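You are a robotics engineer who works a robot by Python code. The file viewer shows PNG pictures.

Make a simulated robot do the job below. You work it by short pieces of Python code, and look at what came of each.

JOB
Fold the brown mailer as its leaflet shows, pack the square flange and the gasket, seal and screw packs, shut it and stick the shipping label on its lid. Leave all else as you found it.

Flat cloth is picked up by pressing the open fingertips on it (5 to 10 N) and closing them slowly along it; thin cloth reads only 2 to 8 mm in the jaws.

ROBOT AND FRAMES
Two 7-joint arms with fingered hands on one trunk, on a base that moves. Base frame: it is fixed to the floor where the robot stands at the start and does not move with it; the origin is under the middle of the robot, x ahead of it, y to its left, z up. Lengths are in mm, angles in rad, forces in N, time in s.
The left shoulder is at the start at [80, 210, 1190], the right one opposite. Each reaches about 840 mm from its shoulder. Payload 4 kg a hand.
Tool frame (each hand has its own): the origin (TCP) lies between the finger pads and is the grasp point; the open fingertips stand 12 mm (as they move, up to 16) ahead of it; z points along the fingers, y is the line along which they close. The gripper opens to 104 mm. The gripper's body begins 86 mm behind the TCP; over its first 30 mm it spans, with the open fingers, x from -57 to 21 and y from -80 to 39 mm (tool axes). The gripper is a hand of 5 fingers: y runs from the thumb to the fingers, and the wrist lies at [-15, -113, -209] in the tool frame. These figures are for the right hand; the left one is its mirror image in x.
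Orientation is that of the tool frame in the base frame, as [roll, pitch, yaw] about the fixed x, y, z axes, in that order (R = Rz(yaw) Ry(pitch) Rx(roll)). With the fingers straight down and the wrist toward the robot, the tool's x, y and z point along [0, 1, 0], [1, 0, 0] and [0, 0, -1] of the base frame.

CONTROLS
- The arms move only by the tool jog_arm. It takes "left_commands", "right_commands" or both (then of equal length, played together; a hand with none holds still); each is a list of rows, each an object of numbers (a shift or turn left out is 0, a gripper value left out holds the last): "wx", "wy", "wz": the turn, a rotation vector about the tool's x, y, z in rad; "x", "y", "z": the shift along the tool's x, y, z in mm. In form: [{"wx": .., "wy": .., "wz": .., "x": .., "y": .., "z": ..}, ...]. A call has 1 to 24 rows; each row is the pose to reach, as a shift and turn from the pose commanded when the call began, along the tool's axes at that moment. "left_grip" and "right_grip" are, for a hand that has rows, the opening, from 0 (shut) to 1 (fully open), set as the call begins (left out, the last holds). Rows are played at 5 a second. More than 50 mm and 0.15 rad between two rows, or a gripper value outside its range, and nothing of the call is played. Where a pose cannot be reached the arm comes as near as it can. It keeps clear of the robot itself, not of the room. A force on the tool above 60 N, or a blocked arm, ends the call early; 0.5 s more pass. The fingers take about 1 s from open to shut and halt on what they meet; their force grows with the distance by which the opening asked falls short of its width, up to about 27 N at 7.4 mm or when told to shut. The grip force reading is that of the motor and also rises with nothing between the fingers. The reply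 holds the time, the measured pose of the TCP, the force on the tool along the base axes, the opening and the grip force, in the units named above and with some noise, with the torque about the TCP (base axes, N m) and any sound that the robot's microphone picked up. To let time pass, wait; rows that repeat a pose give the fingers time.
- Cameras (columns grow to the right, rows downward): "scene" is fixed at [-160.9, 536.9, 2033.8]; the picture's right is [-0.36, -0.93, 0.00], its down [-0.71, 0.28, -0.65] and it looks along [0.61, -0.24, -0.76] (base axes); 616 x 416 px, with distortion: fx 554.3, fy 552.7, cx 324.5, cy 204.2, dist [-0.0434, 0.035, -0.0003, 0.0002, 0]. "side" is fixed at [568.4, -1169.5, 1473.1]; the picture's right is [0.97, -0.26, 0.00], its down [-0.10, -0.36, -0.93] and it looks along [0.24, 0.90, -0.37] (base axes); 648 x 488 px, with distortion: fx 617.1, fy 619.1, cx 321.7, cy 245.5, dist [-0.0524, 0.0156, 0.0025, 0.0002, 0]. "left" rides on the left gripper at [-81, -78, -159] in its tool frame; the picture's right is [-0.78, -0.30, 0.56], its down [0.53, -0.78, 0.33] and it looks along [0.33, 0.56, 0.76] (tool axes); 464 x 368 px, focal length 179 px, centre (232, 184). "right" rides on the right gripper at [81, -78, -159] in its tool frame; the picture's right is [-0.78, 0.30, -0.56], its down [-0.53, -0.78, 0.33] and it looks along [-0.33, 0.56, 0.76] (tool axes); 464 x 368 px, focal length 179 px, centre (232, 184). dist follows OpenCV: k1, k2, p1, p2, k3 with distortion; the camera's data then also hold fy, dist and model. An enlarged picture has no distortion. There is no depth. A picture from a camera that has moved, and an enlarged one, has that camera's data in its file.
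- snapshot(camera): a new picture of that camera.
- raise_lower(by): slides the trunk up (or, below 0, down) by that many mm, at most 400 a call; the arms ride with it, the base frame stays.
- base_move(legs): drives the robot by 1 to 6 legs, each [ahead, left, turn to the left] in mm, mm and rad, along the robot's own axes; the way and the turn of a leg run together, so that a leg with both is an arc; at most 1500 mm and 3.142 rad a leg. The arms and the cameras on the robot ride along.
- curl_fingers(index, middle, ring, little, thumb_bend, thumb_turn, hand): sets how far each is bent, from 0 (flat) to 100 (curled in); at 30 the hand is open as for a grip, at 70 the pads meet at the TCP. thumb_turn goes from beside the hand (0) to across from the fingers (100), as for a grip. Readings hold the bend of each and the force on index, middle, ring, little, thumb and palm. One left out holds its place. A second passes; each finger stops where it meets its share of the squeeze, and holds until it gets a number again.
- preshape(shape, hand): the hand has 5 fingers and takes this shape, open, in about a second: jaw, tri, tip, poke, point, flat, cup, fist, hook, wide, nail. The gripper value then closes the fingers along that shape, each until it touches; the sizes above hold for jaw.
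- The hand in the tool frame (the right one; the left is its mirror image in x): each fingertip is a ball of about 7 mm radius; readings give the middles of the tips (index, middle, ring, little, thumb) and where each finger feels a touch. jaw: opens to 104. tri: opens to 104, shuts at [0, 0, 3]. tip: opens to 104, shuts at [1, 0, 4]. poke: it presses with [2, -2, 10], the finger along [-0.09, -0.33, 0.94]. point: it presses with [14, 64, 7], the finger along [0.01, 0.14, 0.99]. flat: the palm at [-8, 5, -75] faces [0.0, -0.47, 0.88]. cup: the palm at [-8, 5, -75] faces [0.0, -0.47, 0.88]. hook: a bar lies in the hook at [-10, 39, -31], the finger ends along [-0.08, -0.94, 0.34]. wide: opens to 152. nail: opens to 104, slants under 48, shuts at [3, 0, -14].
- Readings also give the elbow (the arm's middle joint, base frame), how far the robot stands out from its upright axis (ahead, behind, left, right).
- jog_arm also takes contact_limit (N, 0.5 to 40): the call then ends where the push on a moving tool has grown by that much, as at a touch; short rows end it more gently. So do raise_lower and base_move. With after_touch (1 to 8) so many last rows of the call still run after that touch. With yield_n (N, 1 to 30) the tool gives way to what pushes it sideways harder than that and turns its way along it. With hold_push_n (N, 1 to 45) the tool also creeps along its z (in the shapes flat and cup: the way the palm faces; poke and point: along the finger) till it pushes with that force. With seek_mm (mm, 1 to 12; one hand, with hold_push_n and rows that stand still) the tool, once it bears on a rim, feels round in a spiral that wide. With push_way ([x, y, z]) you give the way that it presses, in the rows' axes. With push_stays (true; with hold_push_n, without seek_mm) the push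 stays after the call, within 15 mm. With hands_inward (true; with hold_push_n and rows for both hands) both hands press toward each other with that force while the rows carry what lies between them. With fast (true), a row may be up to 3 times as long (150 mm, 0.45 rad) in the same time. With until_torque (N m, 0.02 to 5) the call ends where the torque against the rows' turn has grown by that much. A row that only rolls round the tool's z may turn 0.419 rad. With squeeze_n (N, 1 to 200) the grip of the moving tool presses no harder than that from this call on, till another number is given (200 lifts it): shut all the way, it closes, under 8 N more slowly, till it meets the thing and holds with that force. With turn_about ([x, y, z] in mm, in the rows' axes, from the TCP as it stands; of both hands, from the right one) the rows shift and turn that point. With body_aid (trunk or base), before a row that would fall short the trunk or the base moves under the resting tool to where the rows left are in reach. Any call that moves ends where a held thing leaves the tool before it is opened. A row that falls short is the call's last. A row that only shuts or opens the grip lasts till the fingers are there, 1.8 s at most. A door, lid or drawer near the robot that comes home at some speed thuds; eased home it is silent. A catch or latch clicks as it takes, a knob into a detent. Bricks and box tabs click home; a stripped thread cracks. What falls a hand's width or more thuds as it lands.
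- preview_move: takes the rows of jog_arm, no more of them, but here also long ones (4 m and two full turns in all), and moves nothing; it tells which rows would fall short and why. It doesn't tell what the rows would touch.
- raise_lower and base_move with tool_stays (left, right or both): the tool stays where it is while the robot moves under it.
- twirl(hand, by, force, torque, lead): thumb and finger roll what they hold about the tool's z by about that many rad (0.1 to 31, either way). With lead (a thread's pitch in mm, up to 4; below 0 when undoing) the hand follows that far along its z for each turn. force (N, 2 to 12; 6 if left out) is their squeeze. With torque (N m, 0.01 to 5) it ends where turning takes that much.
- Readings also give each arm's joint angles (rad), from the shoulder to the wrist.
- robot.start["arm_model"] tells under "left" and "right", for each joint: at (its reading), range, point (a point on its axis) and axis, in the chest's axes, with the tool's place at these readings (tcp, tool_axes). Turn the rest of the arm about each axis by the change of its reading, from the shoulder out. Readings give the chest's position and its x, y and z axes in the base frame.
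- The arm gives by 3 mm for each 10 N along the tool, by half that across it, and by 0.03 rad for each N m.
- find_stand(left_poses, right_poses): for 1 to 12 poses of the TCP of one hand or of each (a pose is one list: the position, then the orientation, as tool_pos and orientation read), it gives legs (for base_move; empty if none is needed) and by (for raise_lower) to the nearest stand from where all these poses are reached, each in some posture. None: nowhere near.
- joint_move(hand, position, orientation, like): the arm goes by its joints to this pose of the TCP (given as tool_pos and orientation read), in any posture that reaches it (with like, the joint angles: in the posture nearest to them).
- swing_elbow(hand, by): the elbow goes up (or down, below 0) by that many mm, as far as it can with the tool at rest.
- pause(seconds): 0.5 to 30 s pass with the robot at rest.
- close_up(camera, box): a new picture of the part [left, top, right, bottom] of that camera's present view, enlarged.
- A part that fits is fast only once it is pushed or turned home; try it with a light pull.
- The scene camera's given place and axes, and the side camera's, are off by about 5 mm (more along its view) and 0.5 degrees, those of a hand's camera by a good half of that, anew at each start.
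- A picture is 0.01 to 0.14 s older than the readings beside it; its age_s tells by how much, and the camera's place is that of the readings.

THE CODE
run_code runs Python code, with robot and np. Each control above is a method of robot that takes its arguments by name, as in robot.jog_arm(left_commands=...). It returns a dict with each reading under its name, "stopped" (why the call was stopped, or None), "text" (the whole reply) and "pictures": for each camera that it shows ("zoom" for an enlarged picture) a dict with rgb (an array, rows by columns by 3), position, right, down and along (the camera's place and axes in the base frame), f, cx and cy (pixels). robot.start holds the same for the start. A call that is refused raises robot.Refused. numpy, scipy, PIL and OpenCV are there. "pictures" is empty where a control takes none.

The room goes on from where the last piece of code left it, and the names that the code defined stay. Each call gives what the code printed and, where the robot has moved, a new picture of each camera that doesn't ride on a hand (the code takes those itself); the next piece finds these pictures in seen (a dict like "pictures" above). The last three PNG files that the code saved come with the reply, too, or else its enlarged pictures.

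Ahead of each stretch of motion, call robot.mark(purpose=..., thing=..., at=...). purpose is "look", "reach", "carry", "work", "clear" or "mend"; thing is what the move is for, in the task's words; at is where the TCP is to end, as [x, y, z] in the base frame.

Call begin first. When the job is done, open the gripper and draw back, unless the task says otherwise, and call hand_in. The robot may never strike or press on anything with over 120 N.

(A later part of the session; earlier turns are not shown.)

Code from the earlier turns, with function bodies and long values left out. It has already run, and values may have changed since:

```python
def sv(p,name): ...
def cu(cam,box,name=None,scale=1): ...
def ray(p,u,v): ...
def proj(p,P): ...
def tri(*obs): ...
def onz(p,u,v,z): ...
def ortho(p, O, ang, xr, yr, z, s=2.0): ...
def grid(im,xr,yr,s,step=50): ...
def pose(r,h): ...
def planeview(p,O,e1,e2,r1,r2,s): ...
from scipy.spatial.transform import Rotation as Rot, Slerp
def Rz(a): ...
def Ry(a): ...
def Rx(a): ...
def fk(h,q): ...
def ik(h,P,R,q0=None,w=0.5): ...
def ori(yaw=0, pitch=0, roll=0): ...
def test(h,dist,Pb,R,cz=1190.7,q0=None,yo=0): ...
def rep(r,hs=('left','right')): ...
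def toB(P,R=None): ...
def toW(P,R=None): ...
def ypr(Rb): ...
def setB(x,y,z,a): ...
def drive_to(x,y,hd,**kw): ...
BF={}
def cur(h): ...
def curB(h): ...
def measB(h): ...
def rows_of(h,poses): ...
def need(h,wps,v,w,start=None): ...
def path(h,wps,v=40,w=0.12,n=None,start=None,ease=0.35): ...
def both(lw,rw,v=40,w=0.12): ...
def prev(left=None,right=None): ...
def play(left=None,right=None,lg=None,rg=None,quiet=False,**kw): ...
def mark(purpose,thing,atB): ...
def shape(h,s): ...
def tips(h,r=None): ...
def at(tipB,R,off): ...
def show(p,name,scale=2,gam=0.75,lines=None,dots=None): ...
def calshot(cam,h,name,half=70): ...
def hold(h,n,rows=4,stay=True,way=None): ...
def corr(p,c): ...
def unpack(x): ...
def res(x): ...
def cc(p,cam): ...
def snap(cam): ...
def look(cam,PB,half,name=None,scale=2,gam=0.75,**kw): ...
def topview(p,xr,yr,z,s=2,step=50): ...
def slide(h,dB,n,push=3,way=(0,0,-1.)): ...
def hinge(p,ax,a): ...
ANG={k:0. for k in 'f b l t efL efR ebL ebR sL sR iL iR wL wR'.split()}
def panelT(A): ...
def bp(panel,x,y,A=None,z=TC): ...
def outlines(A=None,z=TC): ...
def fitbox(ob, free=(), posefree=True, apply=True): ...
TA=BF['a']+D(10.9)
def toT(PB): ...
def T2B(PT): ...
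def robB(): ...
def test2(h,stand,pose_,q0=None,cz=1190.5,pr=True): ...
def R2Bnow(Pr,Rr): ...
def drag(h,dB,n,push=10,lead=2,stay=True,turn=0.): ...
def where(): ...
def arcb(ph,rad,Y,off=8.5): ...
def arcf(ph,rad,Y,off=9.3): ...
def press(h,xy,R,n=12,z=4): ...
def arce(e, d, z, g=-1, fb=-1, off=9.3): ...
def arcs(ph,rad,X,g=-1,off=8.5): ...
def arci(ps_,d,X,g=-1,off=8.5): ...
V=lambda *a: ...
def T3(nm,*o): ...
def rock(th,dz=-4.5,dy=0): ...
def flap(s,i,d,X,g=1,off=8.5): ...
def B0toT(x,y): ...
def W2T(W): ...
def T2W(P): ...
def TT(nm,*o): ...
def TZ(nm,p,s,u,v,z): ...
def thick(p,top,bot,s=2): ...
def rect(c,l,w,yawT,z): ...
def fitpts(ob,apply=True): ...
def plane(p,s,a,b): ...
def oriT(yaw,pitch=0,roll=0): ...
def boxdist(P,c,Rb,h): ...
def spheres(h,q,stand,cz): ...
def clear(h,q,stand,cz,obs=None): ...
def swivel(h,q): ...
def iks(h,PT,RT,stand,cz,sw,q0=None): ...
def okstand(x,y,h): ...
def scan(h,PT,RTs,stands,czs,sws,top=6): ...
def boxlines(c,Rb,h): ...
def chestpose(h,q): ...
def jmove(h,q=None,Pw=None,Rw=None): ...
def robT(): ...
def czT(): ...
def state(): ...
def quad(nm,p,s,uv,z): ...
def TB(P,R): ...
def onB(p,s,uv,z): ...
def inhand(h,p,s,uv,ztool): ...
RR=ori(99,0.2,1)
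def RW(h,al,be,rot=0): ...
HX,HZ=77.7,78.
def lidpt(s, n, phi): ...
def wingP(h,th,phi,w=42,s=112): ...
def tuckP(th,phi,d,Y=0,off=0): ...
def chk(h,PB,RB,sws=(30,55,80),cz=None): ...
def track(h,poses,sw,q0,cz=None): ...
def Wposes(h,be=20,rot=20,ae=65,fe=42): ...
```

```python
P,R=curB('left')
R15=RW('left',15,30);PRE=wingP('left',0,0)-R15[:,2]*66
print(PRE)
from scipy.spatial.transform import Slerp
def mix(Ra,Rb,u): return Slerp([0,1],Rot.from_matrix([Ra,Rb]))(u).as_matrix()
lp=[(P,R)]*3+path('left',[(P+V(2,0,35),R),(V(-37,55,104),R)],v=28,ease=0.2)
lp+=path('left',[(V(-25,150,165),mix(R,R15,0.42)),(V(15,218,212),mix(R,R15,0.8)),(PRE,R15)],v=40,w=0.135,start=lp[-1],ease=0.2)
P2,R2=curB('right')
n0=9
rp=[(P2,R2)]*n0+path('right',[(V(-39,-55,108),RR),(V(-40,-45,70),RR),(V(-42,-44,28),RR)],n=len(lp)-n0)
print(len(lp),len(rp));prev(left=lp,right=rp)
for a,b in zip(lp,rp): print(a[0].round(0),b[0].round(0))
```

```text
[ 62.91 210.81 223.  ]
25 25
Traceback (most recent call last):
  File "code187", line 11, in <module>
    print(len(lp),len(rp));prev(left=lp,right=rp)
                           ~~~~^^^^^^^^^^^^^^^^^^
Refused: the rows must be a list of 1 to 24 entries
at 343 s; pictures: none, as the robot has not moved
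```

```python
lp=[(P,R)]*3+path('left',[(P+V(2,0,35),R),(V(-37,55,104),R)],n=4,ease=0.2)
lp+=path('left',[(V(-25,150,165),mix(R,R15,0.42)),(V(15,218,212),mix(R,R15,0.8)),(PRE,R15)],n=17,start=lp[-1],ease=0.15)
n0=10
rp=[(P2,R2)]*n0+path('right',[(V(-39,-55,108),RR),(V(-40,-45,70),RR),(V(-42,-44,28),RR)],n=len(lp)-n0)
print(len(lp),len(rp));prev(left=lp,right=rp)
print(max(Rot.from_matrix(a[1].T@b[1]).magnitude() for a,b in zip(lp,lp[1:])))
for a,b in zip(lp,rp): print(a[0].round(0),b[0].round(0),'finger',(a[0]+a[1]@V(0,55,0)).round(0),'side',(a[0]+a[1]@V(55,30,-80)).round(0))
```

```text
24 24
preview: every row is in reach
left fingertips at the last pose, as now bent (base frame): [[913.0, 277.0, 1030.0], [905.0, 282.0, 1014.0], [833.0, 311.0, 1036.0], [826.0, 318.0, 1027.0], [853.0, 235.0, 1022.0]]
right fingertips at the last pose, as now bent (base frame): [[867.0, 14.0, 824.0], [883.0, 23.0, 824.0], [921.0, -2.0, 894.0], [931.0, 5.0, 899.0], [920.0, -49.0, 825.0]]
0.13690669172282344
[-44.  51.  15.] [ -40. -126.  113.] finger [-54.  -3.  16.] side [ 6. 12. 94.]
[-44.  51.  15.] [ -40. -126.  113.] finger [-54.  -3.  16.] side [ 6. 12. 94.]
[-44.  51.  15.] [ -40. -126.  113.] finger [-54.  -3.  16.] side [ 6. 12. 94.]
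[-43.  51.  36.] [ -40. -126.  113.] finger [-53.  -3.  36.] side [  7.  12. 115.]
[-42.  51.  60.] [ -40. -126.  113.] finger [-51.  -3.  60.] side [  9.  13. 139.]
[-39.  53.  84.] [ -40. -126.  113.] finger [-49.  -1.  84.] side [ 11.  14. 163.]
[-37.  55. 104.] [ -40. -126.  113.] finger [-47.   1. 105.] side [ 14.  16. 183.]
[-37.  68. 112.] [ -40. -126.  113.] finger [-41.  13. 115.] side [ 20.  38. 190.]
[-36.  81. 120.] [ -40. -126.  113.] finger [-35.  26. 126.] side [ 27.  60. 197.]
[-35.  94. 129.] [ -40. -126.  113.] finger [-28.  40. 137.] side [ 33.  84. 203.]
[-33. 108. 137.] [ -39. -115.  113.] finger [-20.  55. 148.] side [ 39. 109. 209.]
[-31. 121. 146.] [ -39. -103.  113.] finger [-12.  71. 159.] side [ 44. 134. 213.]
[-28. 134. 155.] [-39. -90. 112.] finger [ -3.  87. 169.] side [ 48. 159. 217.]
[-26. 147. 163.] [-39. -78. 112.] finger [  5. 104. 178.] side [ 50. 184. 220.]
[-22. 160. 172.] [-39. -67. 111.] finger [ 14. 122. 187.] side [ 51. 208. 222.]
[-18. 175. 181.] [-39. -59. 109.] finger [ 24. 142. 196.] side [ 52. 234. 225.]
[-12. 190. 189.] [-39. -53. 106.] finger [ 34. 163. 204.] side [ 53. 259. 226.]
[ -5. 203. 197.] [-39. -49.  95.] finger [ 44. 182. 212.] side [ 54. 281. 227.]
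[  3. 213. 205.] [-40. -46.  80.] finger [ 55. 198. 217.] side [ 54. 298. 227.]
[ 12. 218. 210.] [-40. -45.  67.] finger [ 65. 209. 221.] side [ 54. 309. 226.]
[ 22. 218. 215.] [-41. -44.  56.] finger [ 76. 216. 223.] side [ 55. 314. 224.]
[ 34. 217. 218.] [-41. -44.  45.] finger [ 89. 221. 224.] side [ 57. 316. 221.]
[ 48. 215. 221.] [-42. -44.  36.] finger [103. 224. 224.] side [ 62. 316. 218.]
[ 63. 211. 223.] [-42. -44.  28.] finger [116. 225. 223.] side [ 67. 312. 215.]
at 343 s; pictures: scene, side
```

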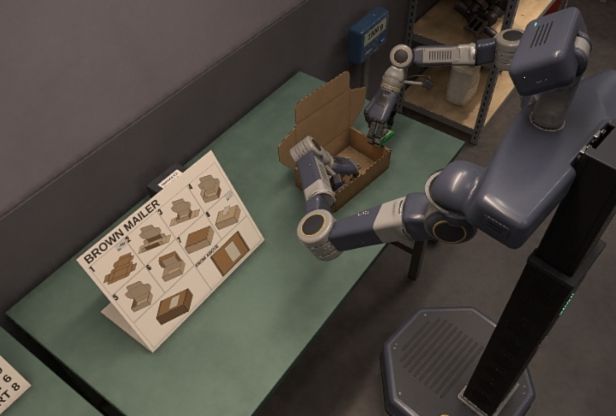

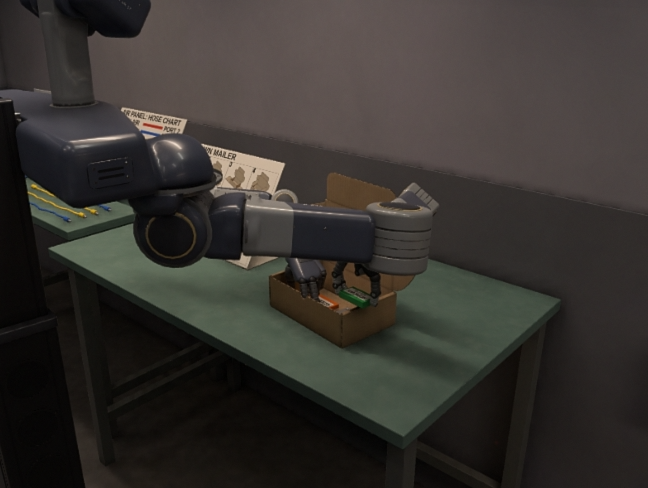

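```python
mark('carry','screw pack',V(-42,-44,14))
r=play(left=lp,right=rp,lg=0.65)
pr=snap('right');show(pr,'b.png',scale=3)
ps=look('scene',[-10,0,30],170,'a.png',scale=2,gam=0.65);state()
```

```text
t 350.0 stopped: None
  left B [ 63.7 211.3 225.3] ypr [ 14.9  -0.1 -59.7] F [-1.2  0.2  0. ] w 65.9 gf 0.1 ff [0.1, 0.1, 0.0, 0.0, 0.0, 0.0]
  right B [-41.3 -43.5  27. ] ypr [99.   0.1  0.7] F [-0.3 -1.1 -1.9] w 64.3 gf 11.1 ff [5.9, 4.9, 0.1, 0.0, 10.7, 0.0]
stand [-308.   445.6   -8.2] cz 390
  left T [329.  568.6 225.3] yprT [  6.9  -0.1 -59.7] sw 68 {'leaf/hand': 44}
  right T [189.8 330.9  27. ] yprT [91.   0.1  0.7] sw 93 {'lid/wrist': 36, 'lid/fore': 54, 'lid/l7': 52}
at 350 s; pictures: scene, side, b.png, a.png
```

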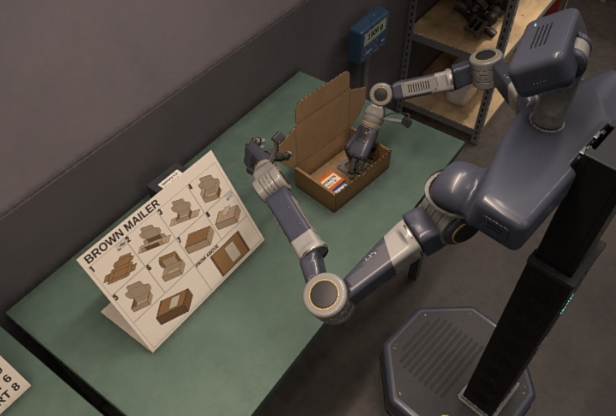

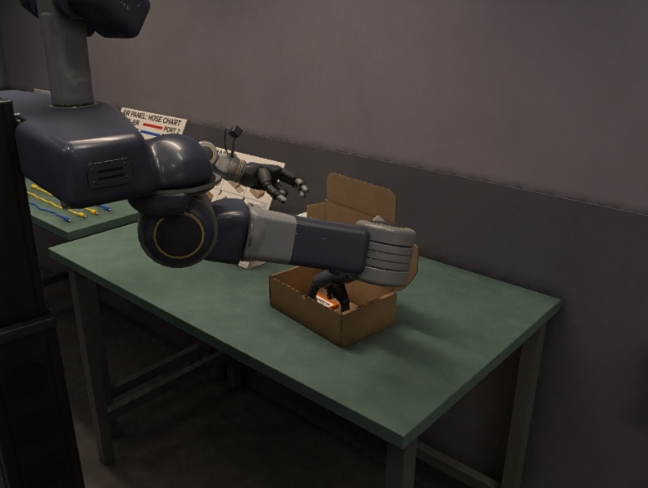

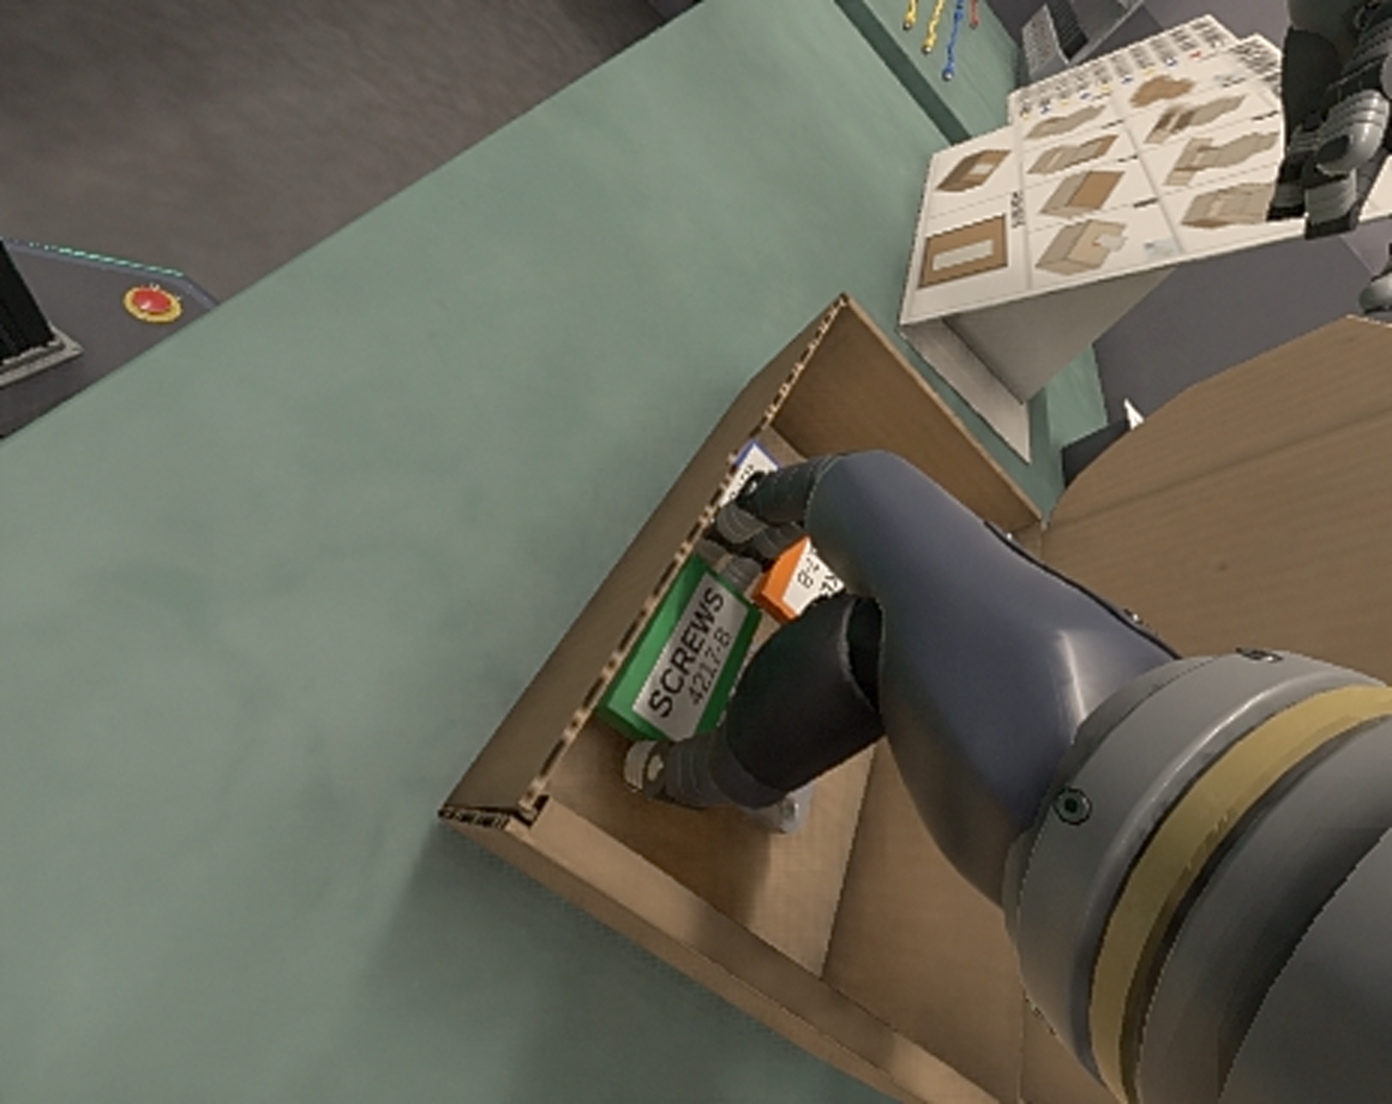

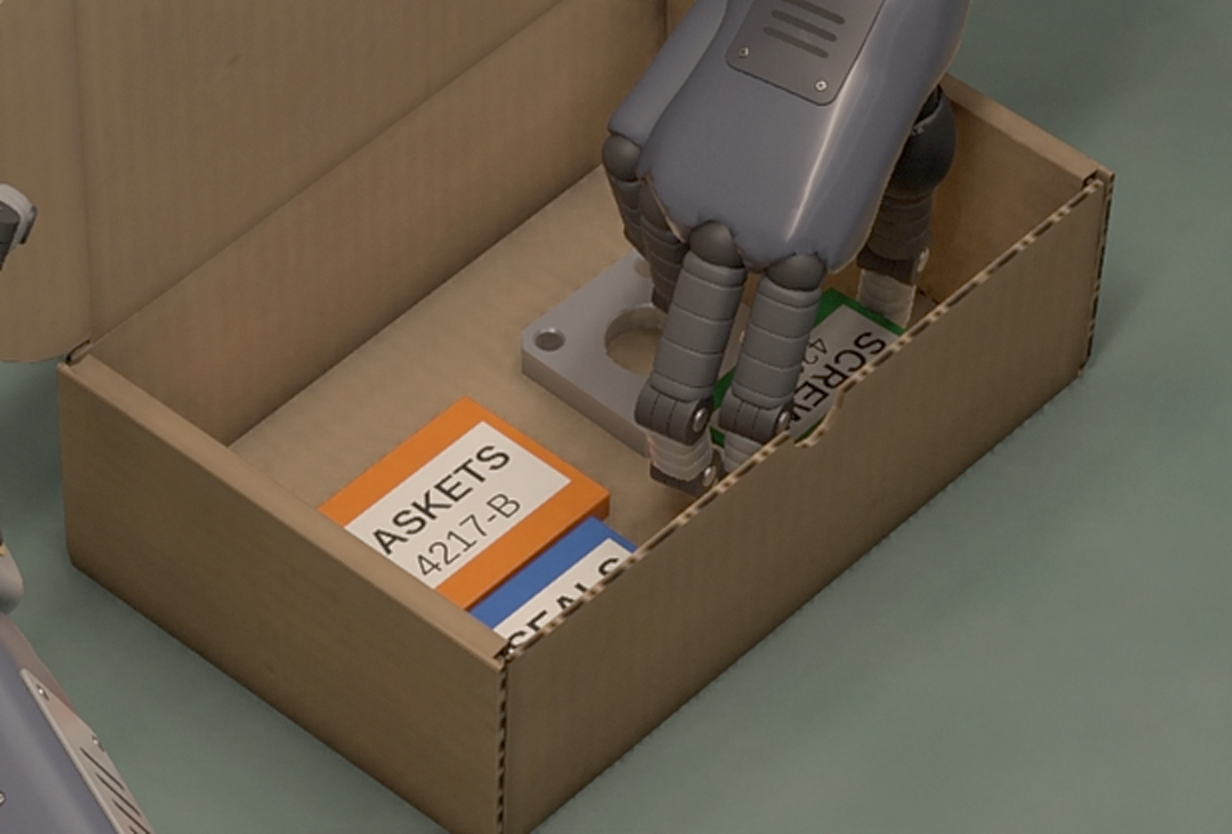

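```python
r=play(right=path('right',[(V(-42,-44,9),RR)],v=3.5,ease=0),contact_limit=2.5)
P,R=curB('right');print(tips('right')[[0,1,4]])
RT0=ori(0,15);PT0=tuckP(0,0,42,Y=-5)-RT0[:,2]*60
rp=[(P,R)]*3+path('right',[(P+V(2,0,35),R),(V(-38,-42,108),R)],n=4,ease=0.2)
rp+=path('right',[(V(-38,-32,235),mix(R,RT0,0.5)),(V(-8,-18,325),mix(R,RT0,0.85)),(PT0,RT0)],n=16,start=rp[-1],ease=0.15)
prev(right=rp);print(max(Rot.from_matrix(a[1].T@b[1]).magnitude() for a,b in zip(rp,rp[1:])))
for a in rp[6:]: print(a[0].round(0),'tip',(a[0]+a[1]@V(0,50,10)).round(0),'pip',(a[0]+a[1]@V(-10,68,-40)).round(0),'side',(a[0]+a[1]@V(-55,30,-80)).round(0))
```

```text
off right 5.6 0.005
t 351.7 stopped: stopped in row 6 (right hand): the force on the tool changed by as much as was asked; the commanded pose now lies on the row's line, as far along as the tool got
  right B [-41.5 -43.8  14.6] ypr [99.1  0.3  0.7] F [-1.1 -0.2  0.6] w 64.7 gf 11.4 ff [5.8, 5.5, 0.0, 0.0, 10.7, 0.1]
[[-56.01  -6.07  10.89]
 [-37.61  -6.48  10.64]
 [-35.34 -85.92  11.51]]
preview: every row is in reach
right fingertips at the last pose, as now bent (base frame): [[1006.0, 92.0, 1139.0], [1011.0, 75.0, 1138.0], [965.0, 36.0, 1195.0], [969.0, 25.0, 1200.0], [937.0, 50.0, 1119.0]]
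0.11710881483173323
[-38. -42. 108.] tip [-46.   7.  98.] pip [-38.  27. 148.] side [ 13.  -4. 187.]
[-38. -41. 122.] tip [-41.   9. 113.] pip [-32.  26. 163.] side [ 15.  -9. 202.]
[-38. -41. 136.] tip [-36.  10. 128.] pip [-26.  26. 178.] side [ 17. -15. 218.]
[-38. -40. 152.] tip [-31.  10. 144.] pip [-20.  25. 195.] side [ 18. -21. 234.]
[-38. -38. 168.] tip [-25.  10. 161.] pip [-14.  23. 212.] side [ 19. -27. 251.]
[-38. -37. 184.] tip [-20.  10. 178.] pip [ -7.  21. 229.] side [ 19. -33. 268.]
[-38. -36. 201.] tip [-15.  10. 195.] pip [ -2.  18. 247.] side [ 18. -39. 286.]
[-38. -34. 218.] tip [-10.   8. 213.] pip [  3.  15. 266.] side [ 16. -45. 303.]
[-38. -32. 235.] tip [ -5.   7. 232.] pip [  8.  11. 284.] side [ 13. -50. 321.]
[-37. -30. 254.] tip [  1.   5. 252.] pip [ 13.   6. 304.] side [ 11. -55. 340.]
[-33. -28. 275.] tip [  8.   2. 273.] pip [ 20.   2. 326.] side [ 10. -59. 361.]
[-28. -25. 295.] tip [ 17.  -0. 294.] pip [ 28.  -3. 347.] side [ 10. -63. 382.]
[-20. -23. 312.] tip [ 26.  -2. 312.] pip [ 36.  -7. 365.] side [ 12. -65. 398.]
[-12. -19. 323.] tip [ 37.  -4. 324.] pip [ 46. -10. 377.] side [ 15. -66. 409.]
[  2. -15. 328.] tip [ 52.  -6. 330.] pip [ 60. -13. 383.] side [ 23. -66. 414.]
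[ 30. -10. 332.] tip [ 81.  -6. 334.] pip [ 87. -14. 387.] side [ 44. -63. 417.]
[ 62.  -5. 333.] tip [113.  -5. 336.] pip [118. -15. 389.] side [ 70. -60. 418.]
at 352 s; pictures: scene, side
```

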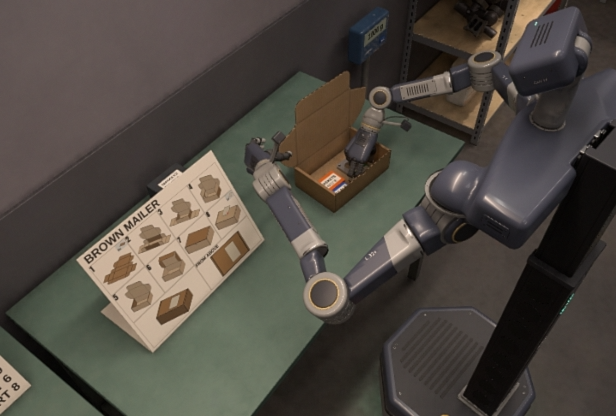

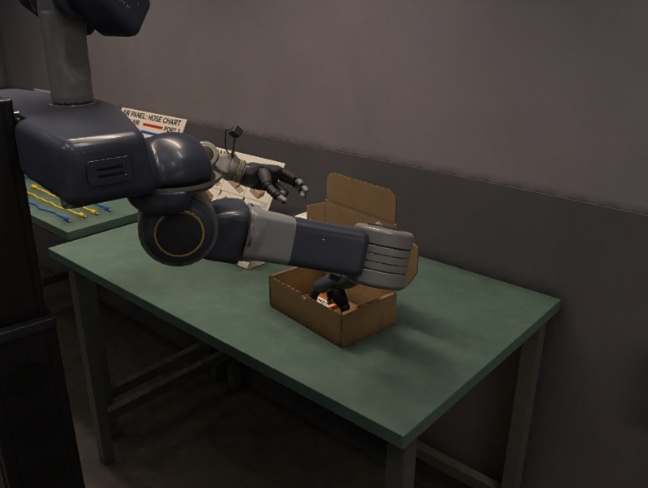

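```python
mark('reach','tuck flap of the mailer',PT0)
r=play(right=rp,rg=0.75,squeeze_n=200);state()
ps=look('scene',[20,0,110],270,'a.png',scale=2,gam=0.65,lines=outlines(ANG))
pd=look('side',[40,0,190],250,'b.png',scale=2,gam=0.65,lines=outlines(ANG))
pr=snap('right');show(pr,'c.png',scale=3,lines=outlines(ANG))
```

```text
t 358.9 stopped: None
  right B [ 65.5  -5.5 330.8] ypr [ 0.2 14.9 -0.2] F [ 0.1 -0.5 -0.8] w 76.7 gf 0.1 ff [0.0, 0.1, 0.0, 0.1, 0.0, 0.0]
stand [-308.   445.6   -8.2] cz 394
  left T [327.7 567.7 224.8] yprT [  6.9  -0.1 -59.7] sw 68 {'leaf/hand': 45}
  right T [300.8 353.7 330.8] yprT [-7.8 14.9 -0.2] sw 70 {}
at 359 s; pictures: scene, side, a.png, b.png, c.png
```

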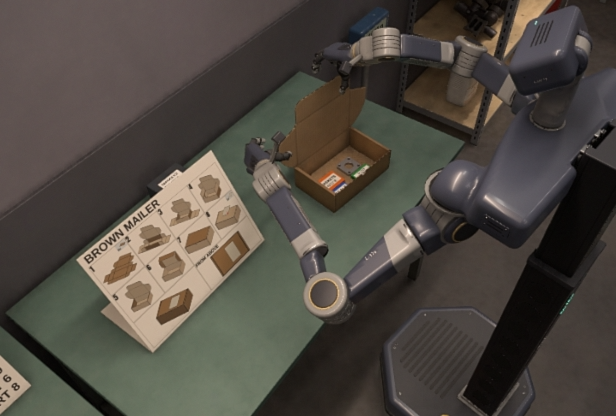

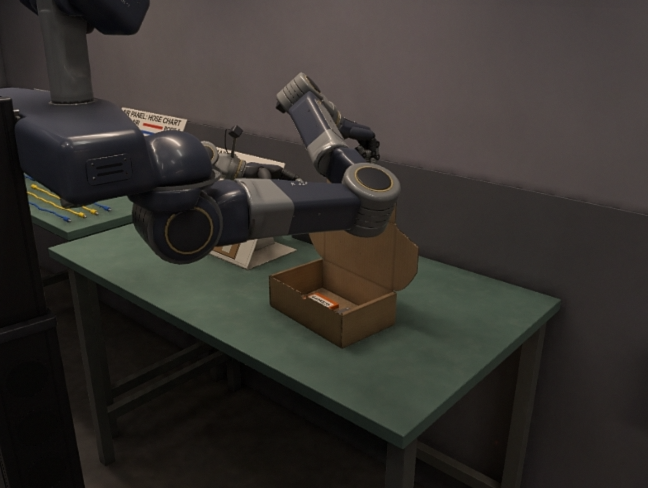

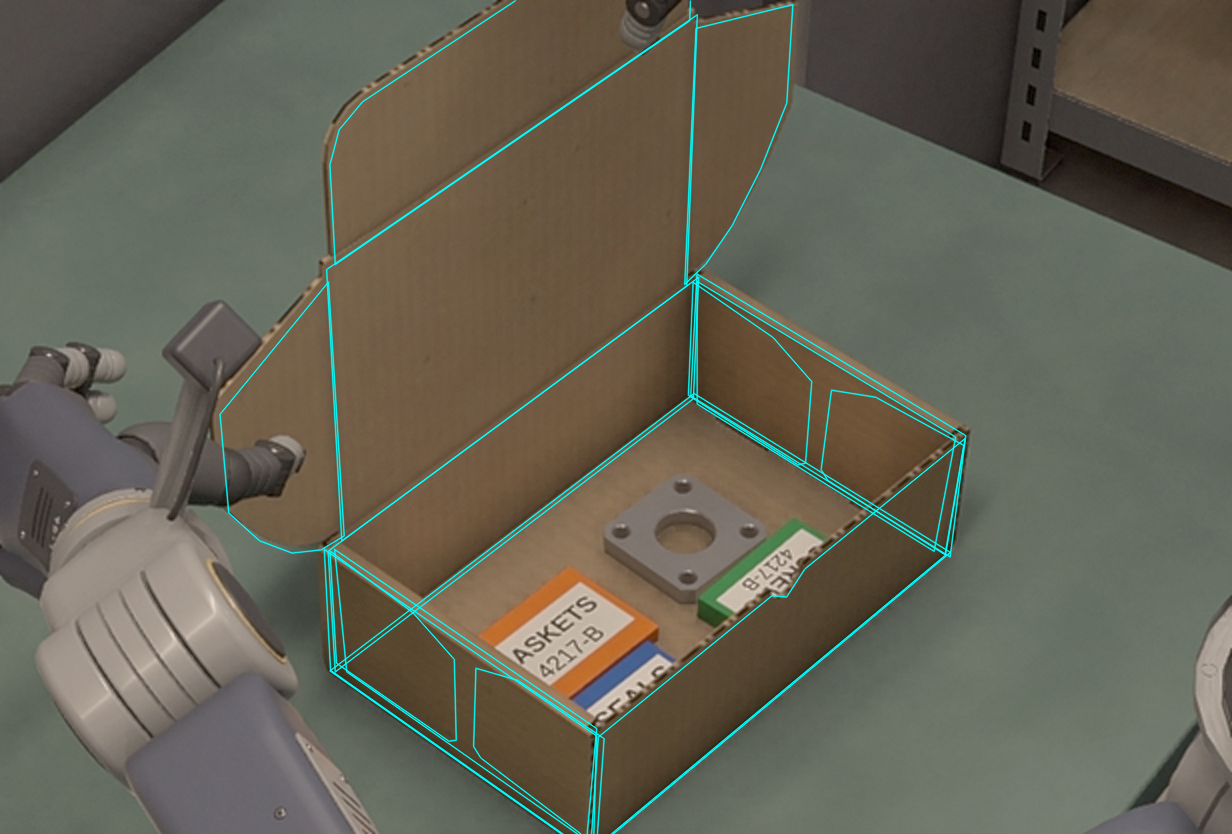

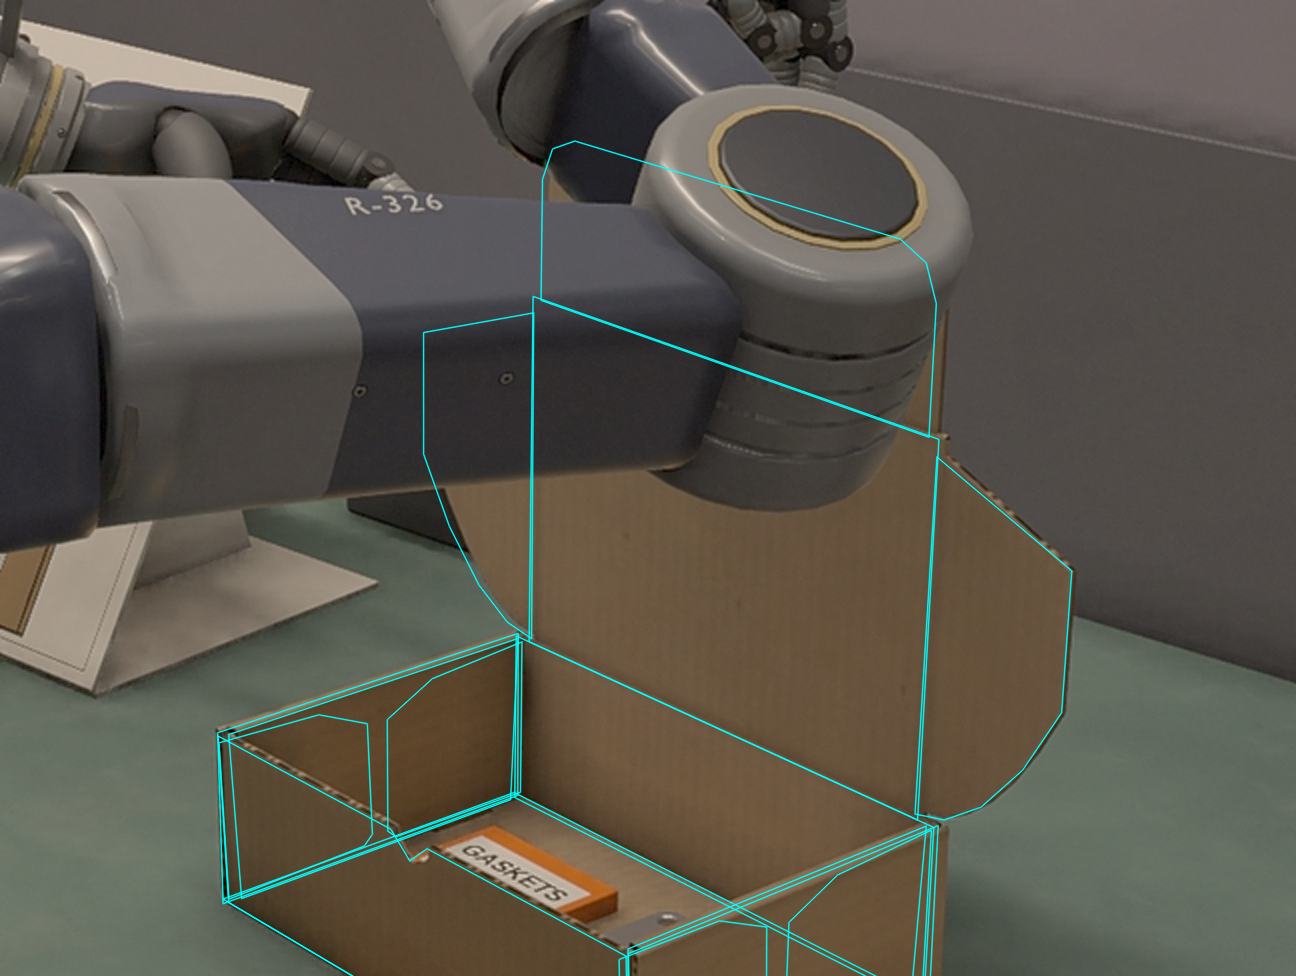

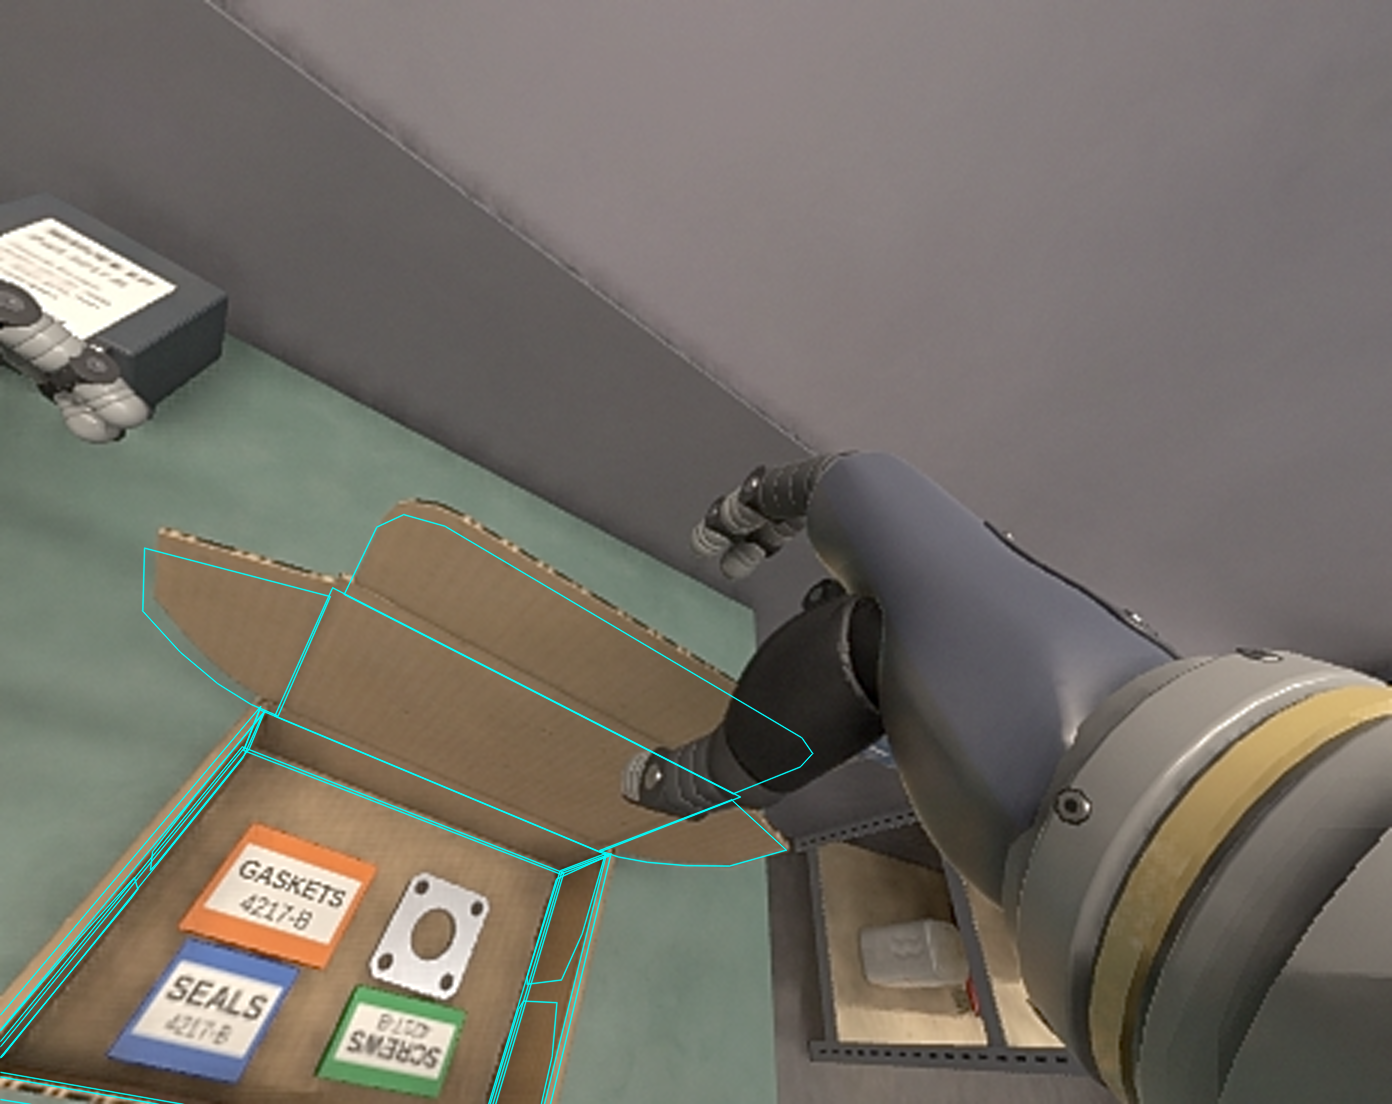

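```python
pl=snap('left');show(pl,'a.png',scale=3,lines=outlines(ANG))
T3('lid top L',(pr,3,346,578),(ps,2,325,260))
T3('lid top R',(pd,2,947,437),(ps,2,698,12))
T3('wing R tip',(pd,2,1074,568),(pr,3,790,849),(ps,2,795,3))
T3('wing L tip',(pr,3,161,531),(ps,2,214,402))
T3('back wall top R',(pd,2,945,824),(pr,3,612,852),(ps,2,697,272))
print(panelT(ANG)['l'] if isinstance(panelT(ANG),dict) else '')
ps=look('scene',[60,0,220],200,'b.png',scale=2,gam=0.65,lines=outlines(ANG))
```

```text
lid top L [ 83.9 112.2 235.3] [1.3, 1.3]
lid top R [  81.3 -116.6  233.6] [0.8, 0.8]
wing R tip [  79.4 -182.9  203. ] [0.1, 1.0, 1.1]
wing L tip [ 81.1 180.5 205.6] [1.7, 1.7]
back wall top R [  81.4 -125.1   78.7] [1.0, 0.5, 0.6]
[[  0.01   0.    -1.    79.45]
 [  0.     1.     0.     0.  ]
 [  1.     0.     0.01 -77.71]
 [  0.     0.     0.     1.  ]]
at 359 s; pictures: a.png, b.png
```

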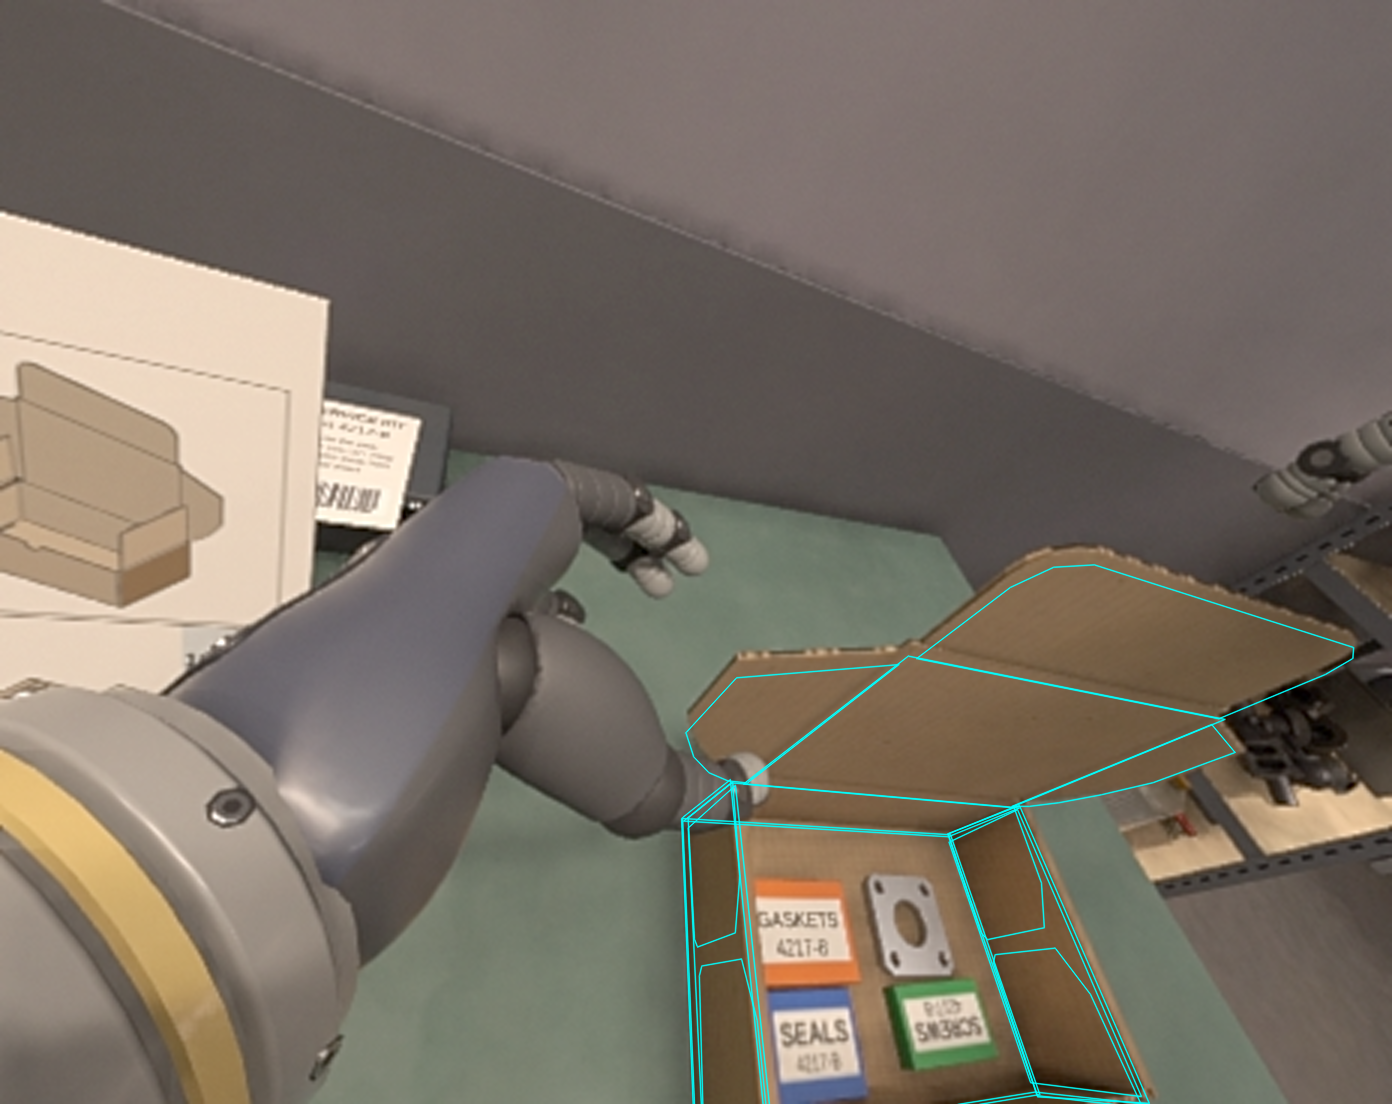

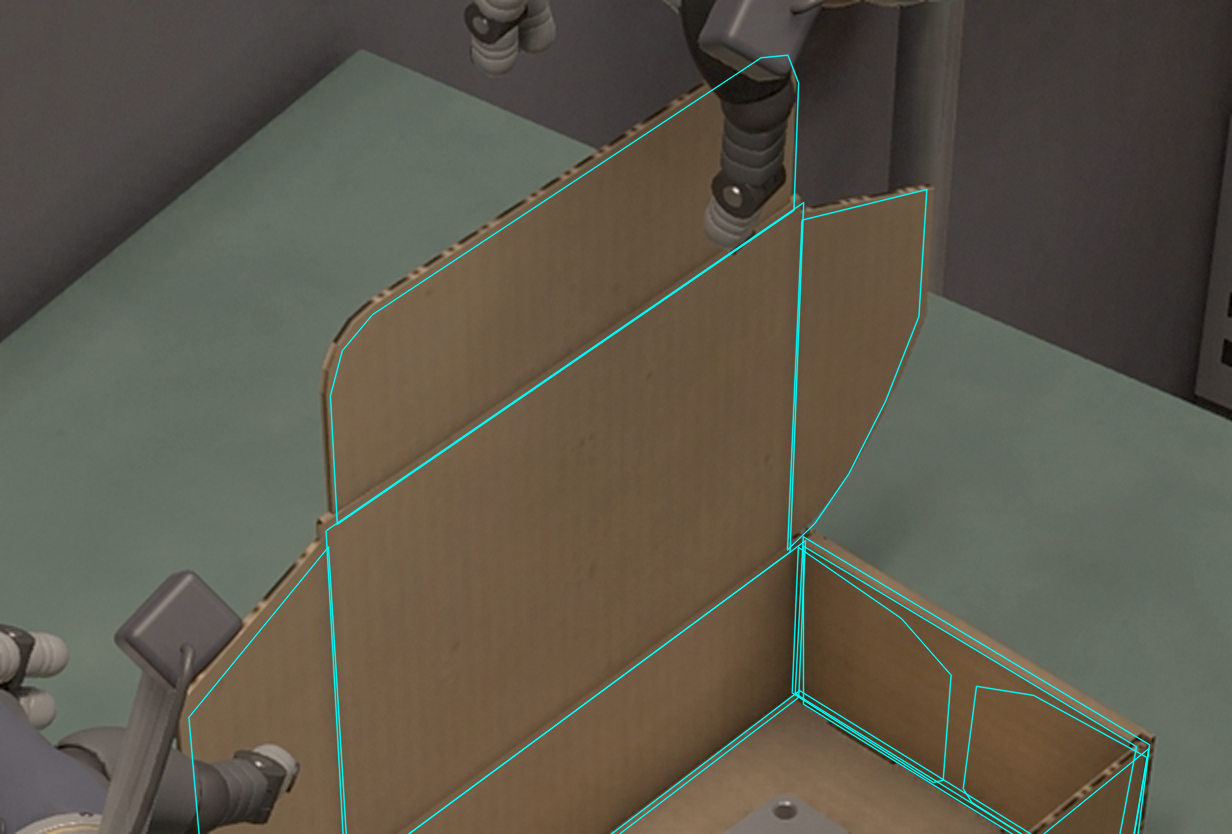

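```python
HX,HZ=79.3,79.
F0=-1.2
def tk(th,pit,phi=F0,d=44,Y=-5):
    R=ori(0,pit);return (tuckP(th,phi,d,Y)-R[:,2]*4,R)
P,R=tk(0,18)
mark('reach','tuck flap of the mailer',P)
r=play(right=path('right',[(P+V(-1.5,0,0),R)],v=16),rg=0.3)
print(tips('right')[[0,1,4]])
pd=look('side',[60,0,260],130,'b.png',scale=2,gam=0.65)
pl=snap('left');show(pl,'a.png',scale=3)
```

```text
t 360.3 stopped: None
  right B [ 80.8  -6.3 279.3] ypr [-0.2 17.8 -0.2] F [-0.8 -0.1 -0.7] w 29.7 gf 0.0 ff [0.1, 0.0, 0.1, 0.0, 0.0, 0.0]
[[103.     1.49 281.65]
 [101.62 -14.5  282.23]
 [ 61.5   -6.39 269.21]]
at 360 s; pictures: scene, side, b.png, a.png
```

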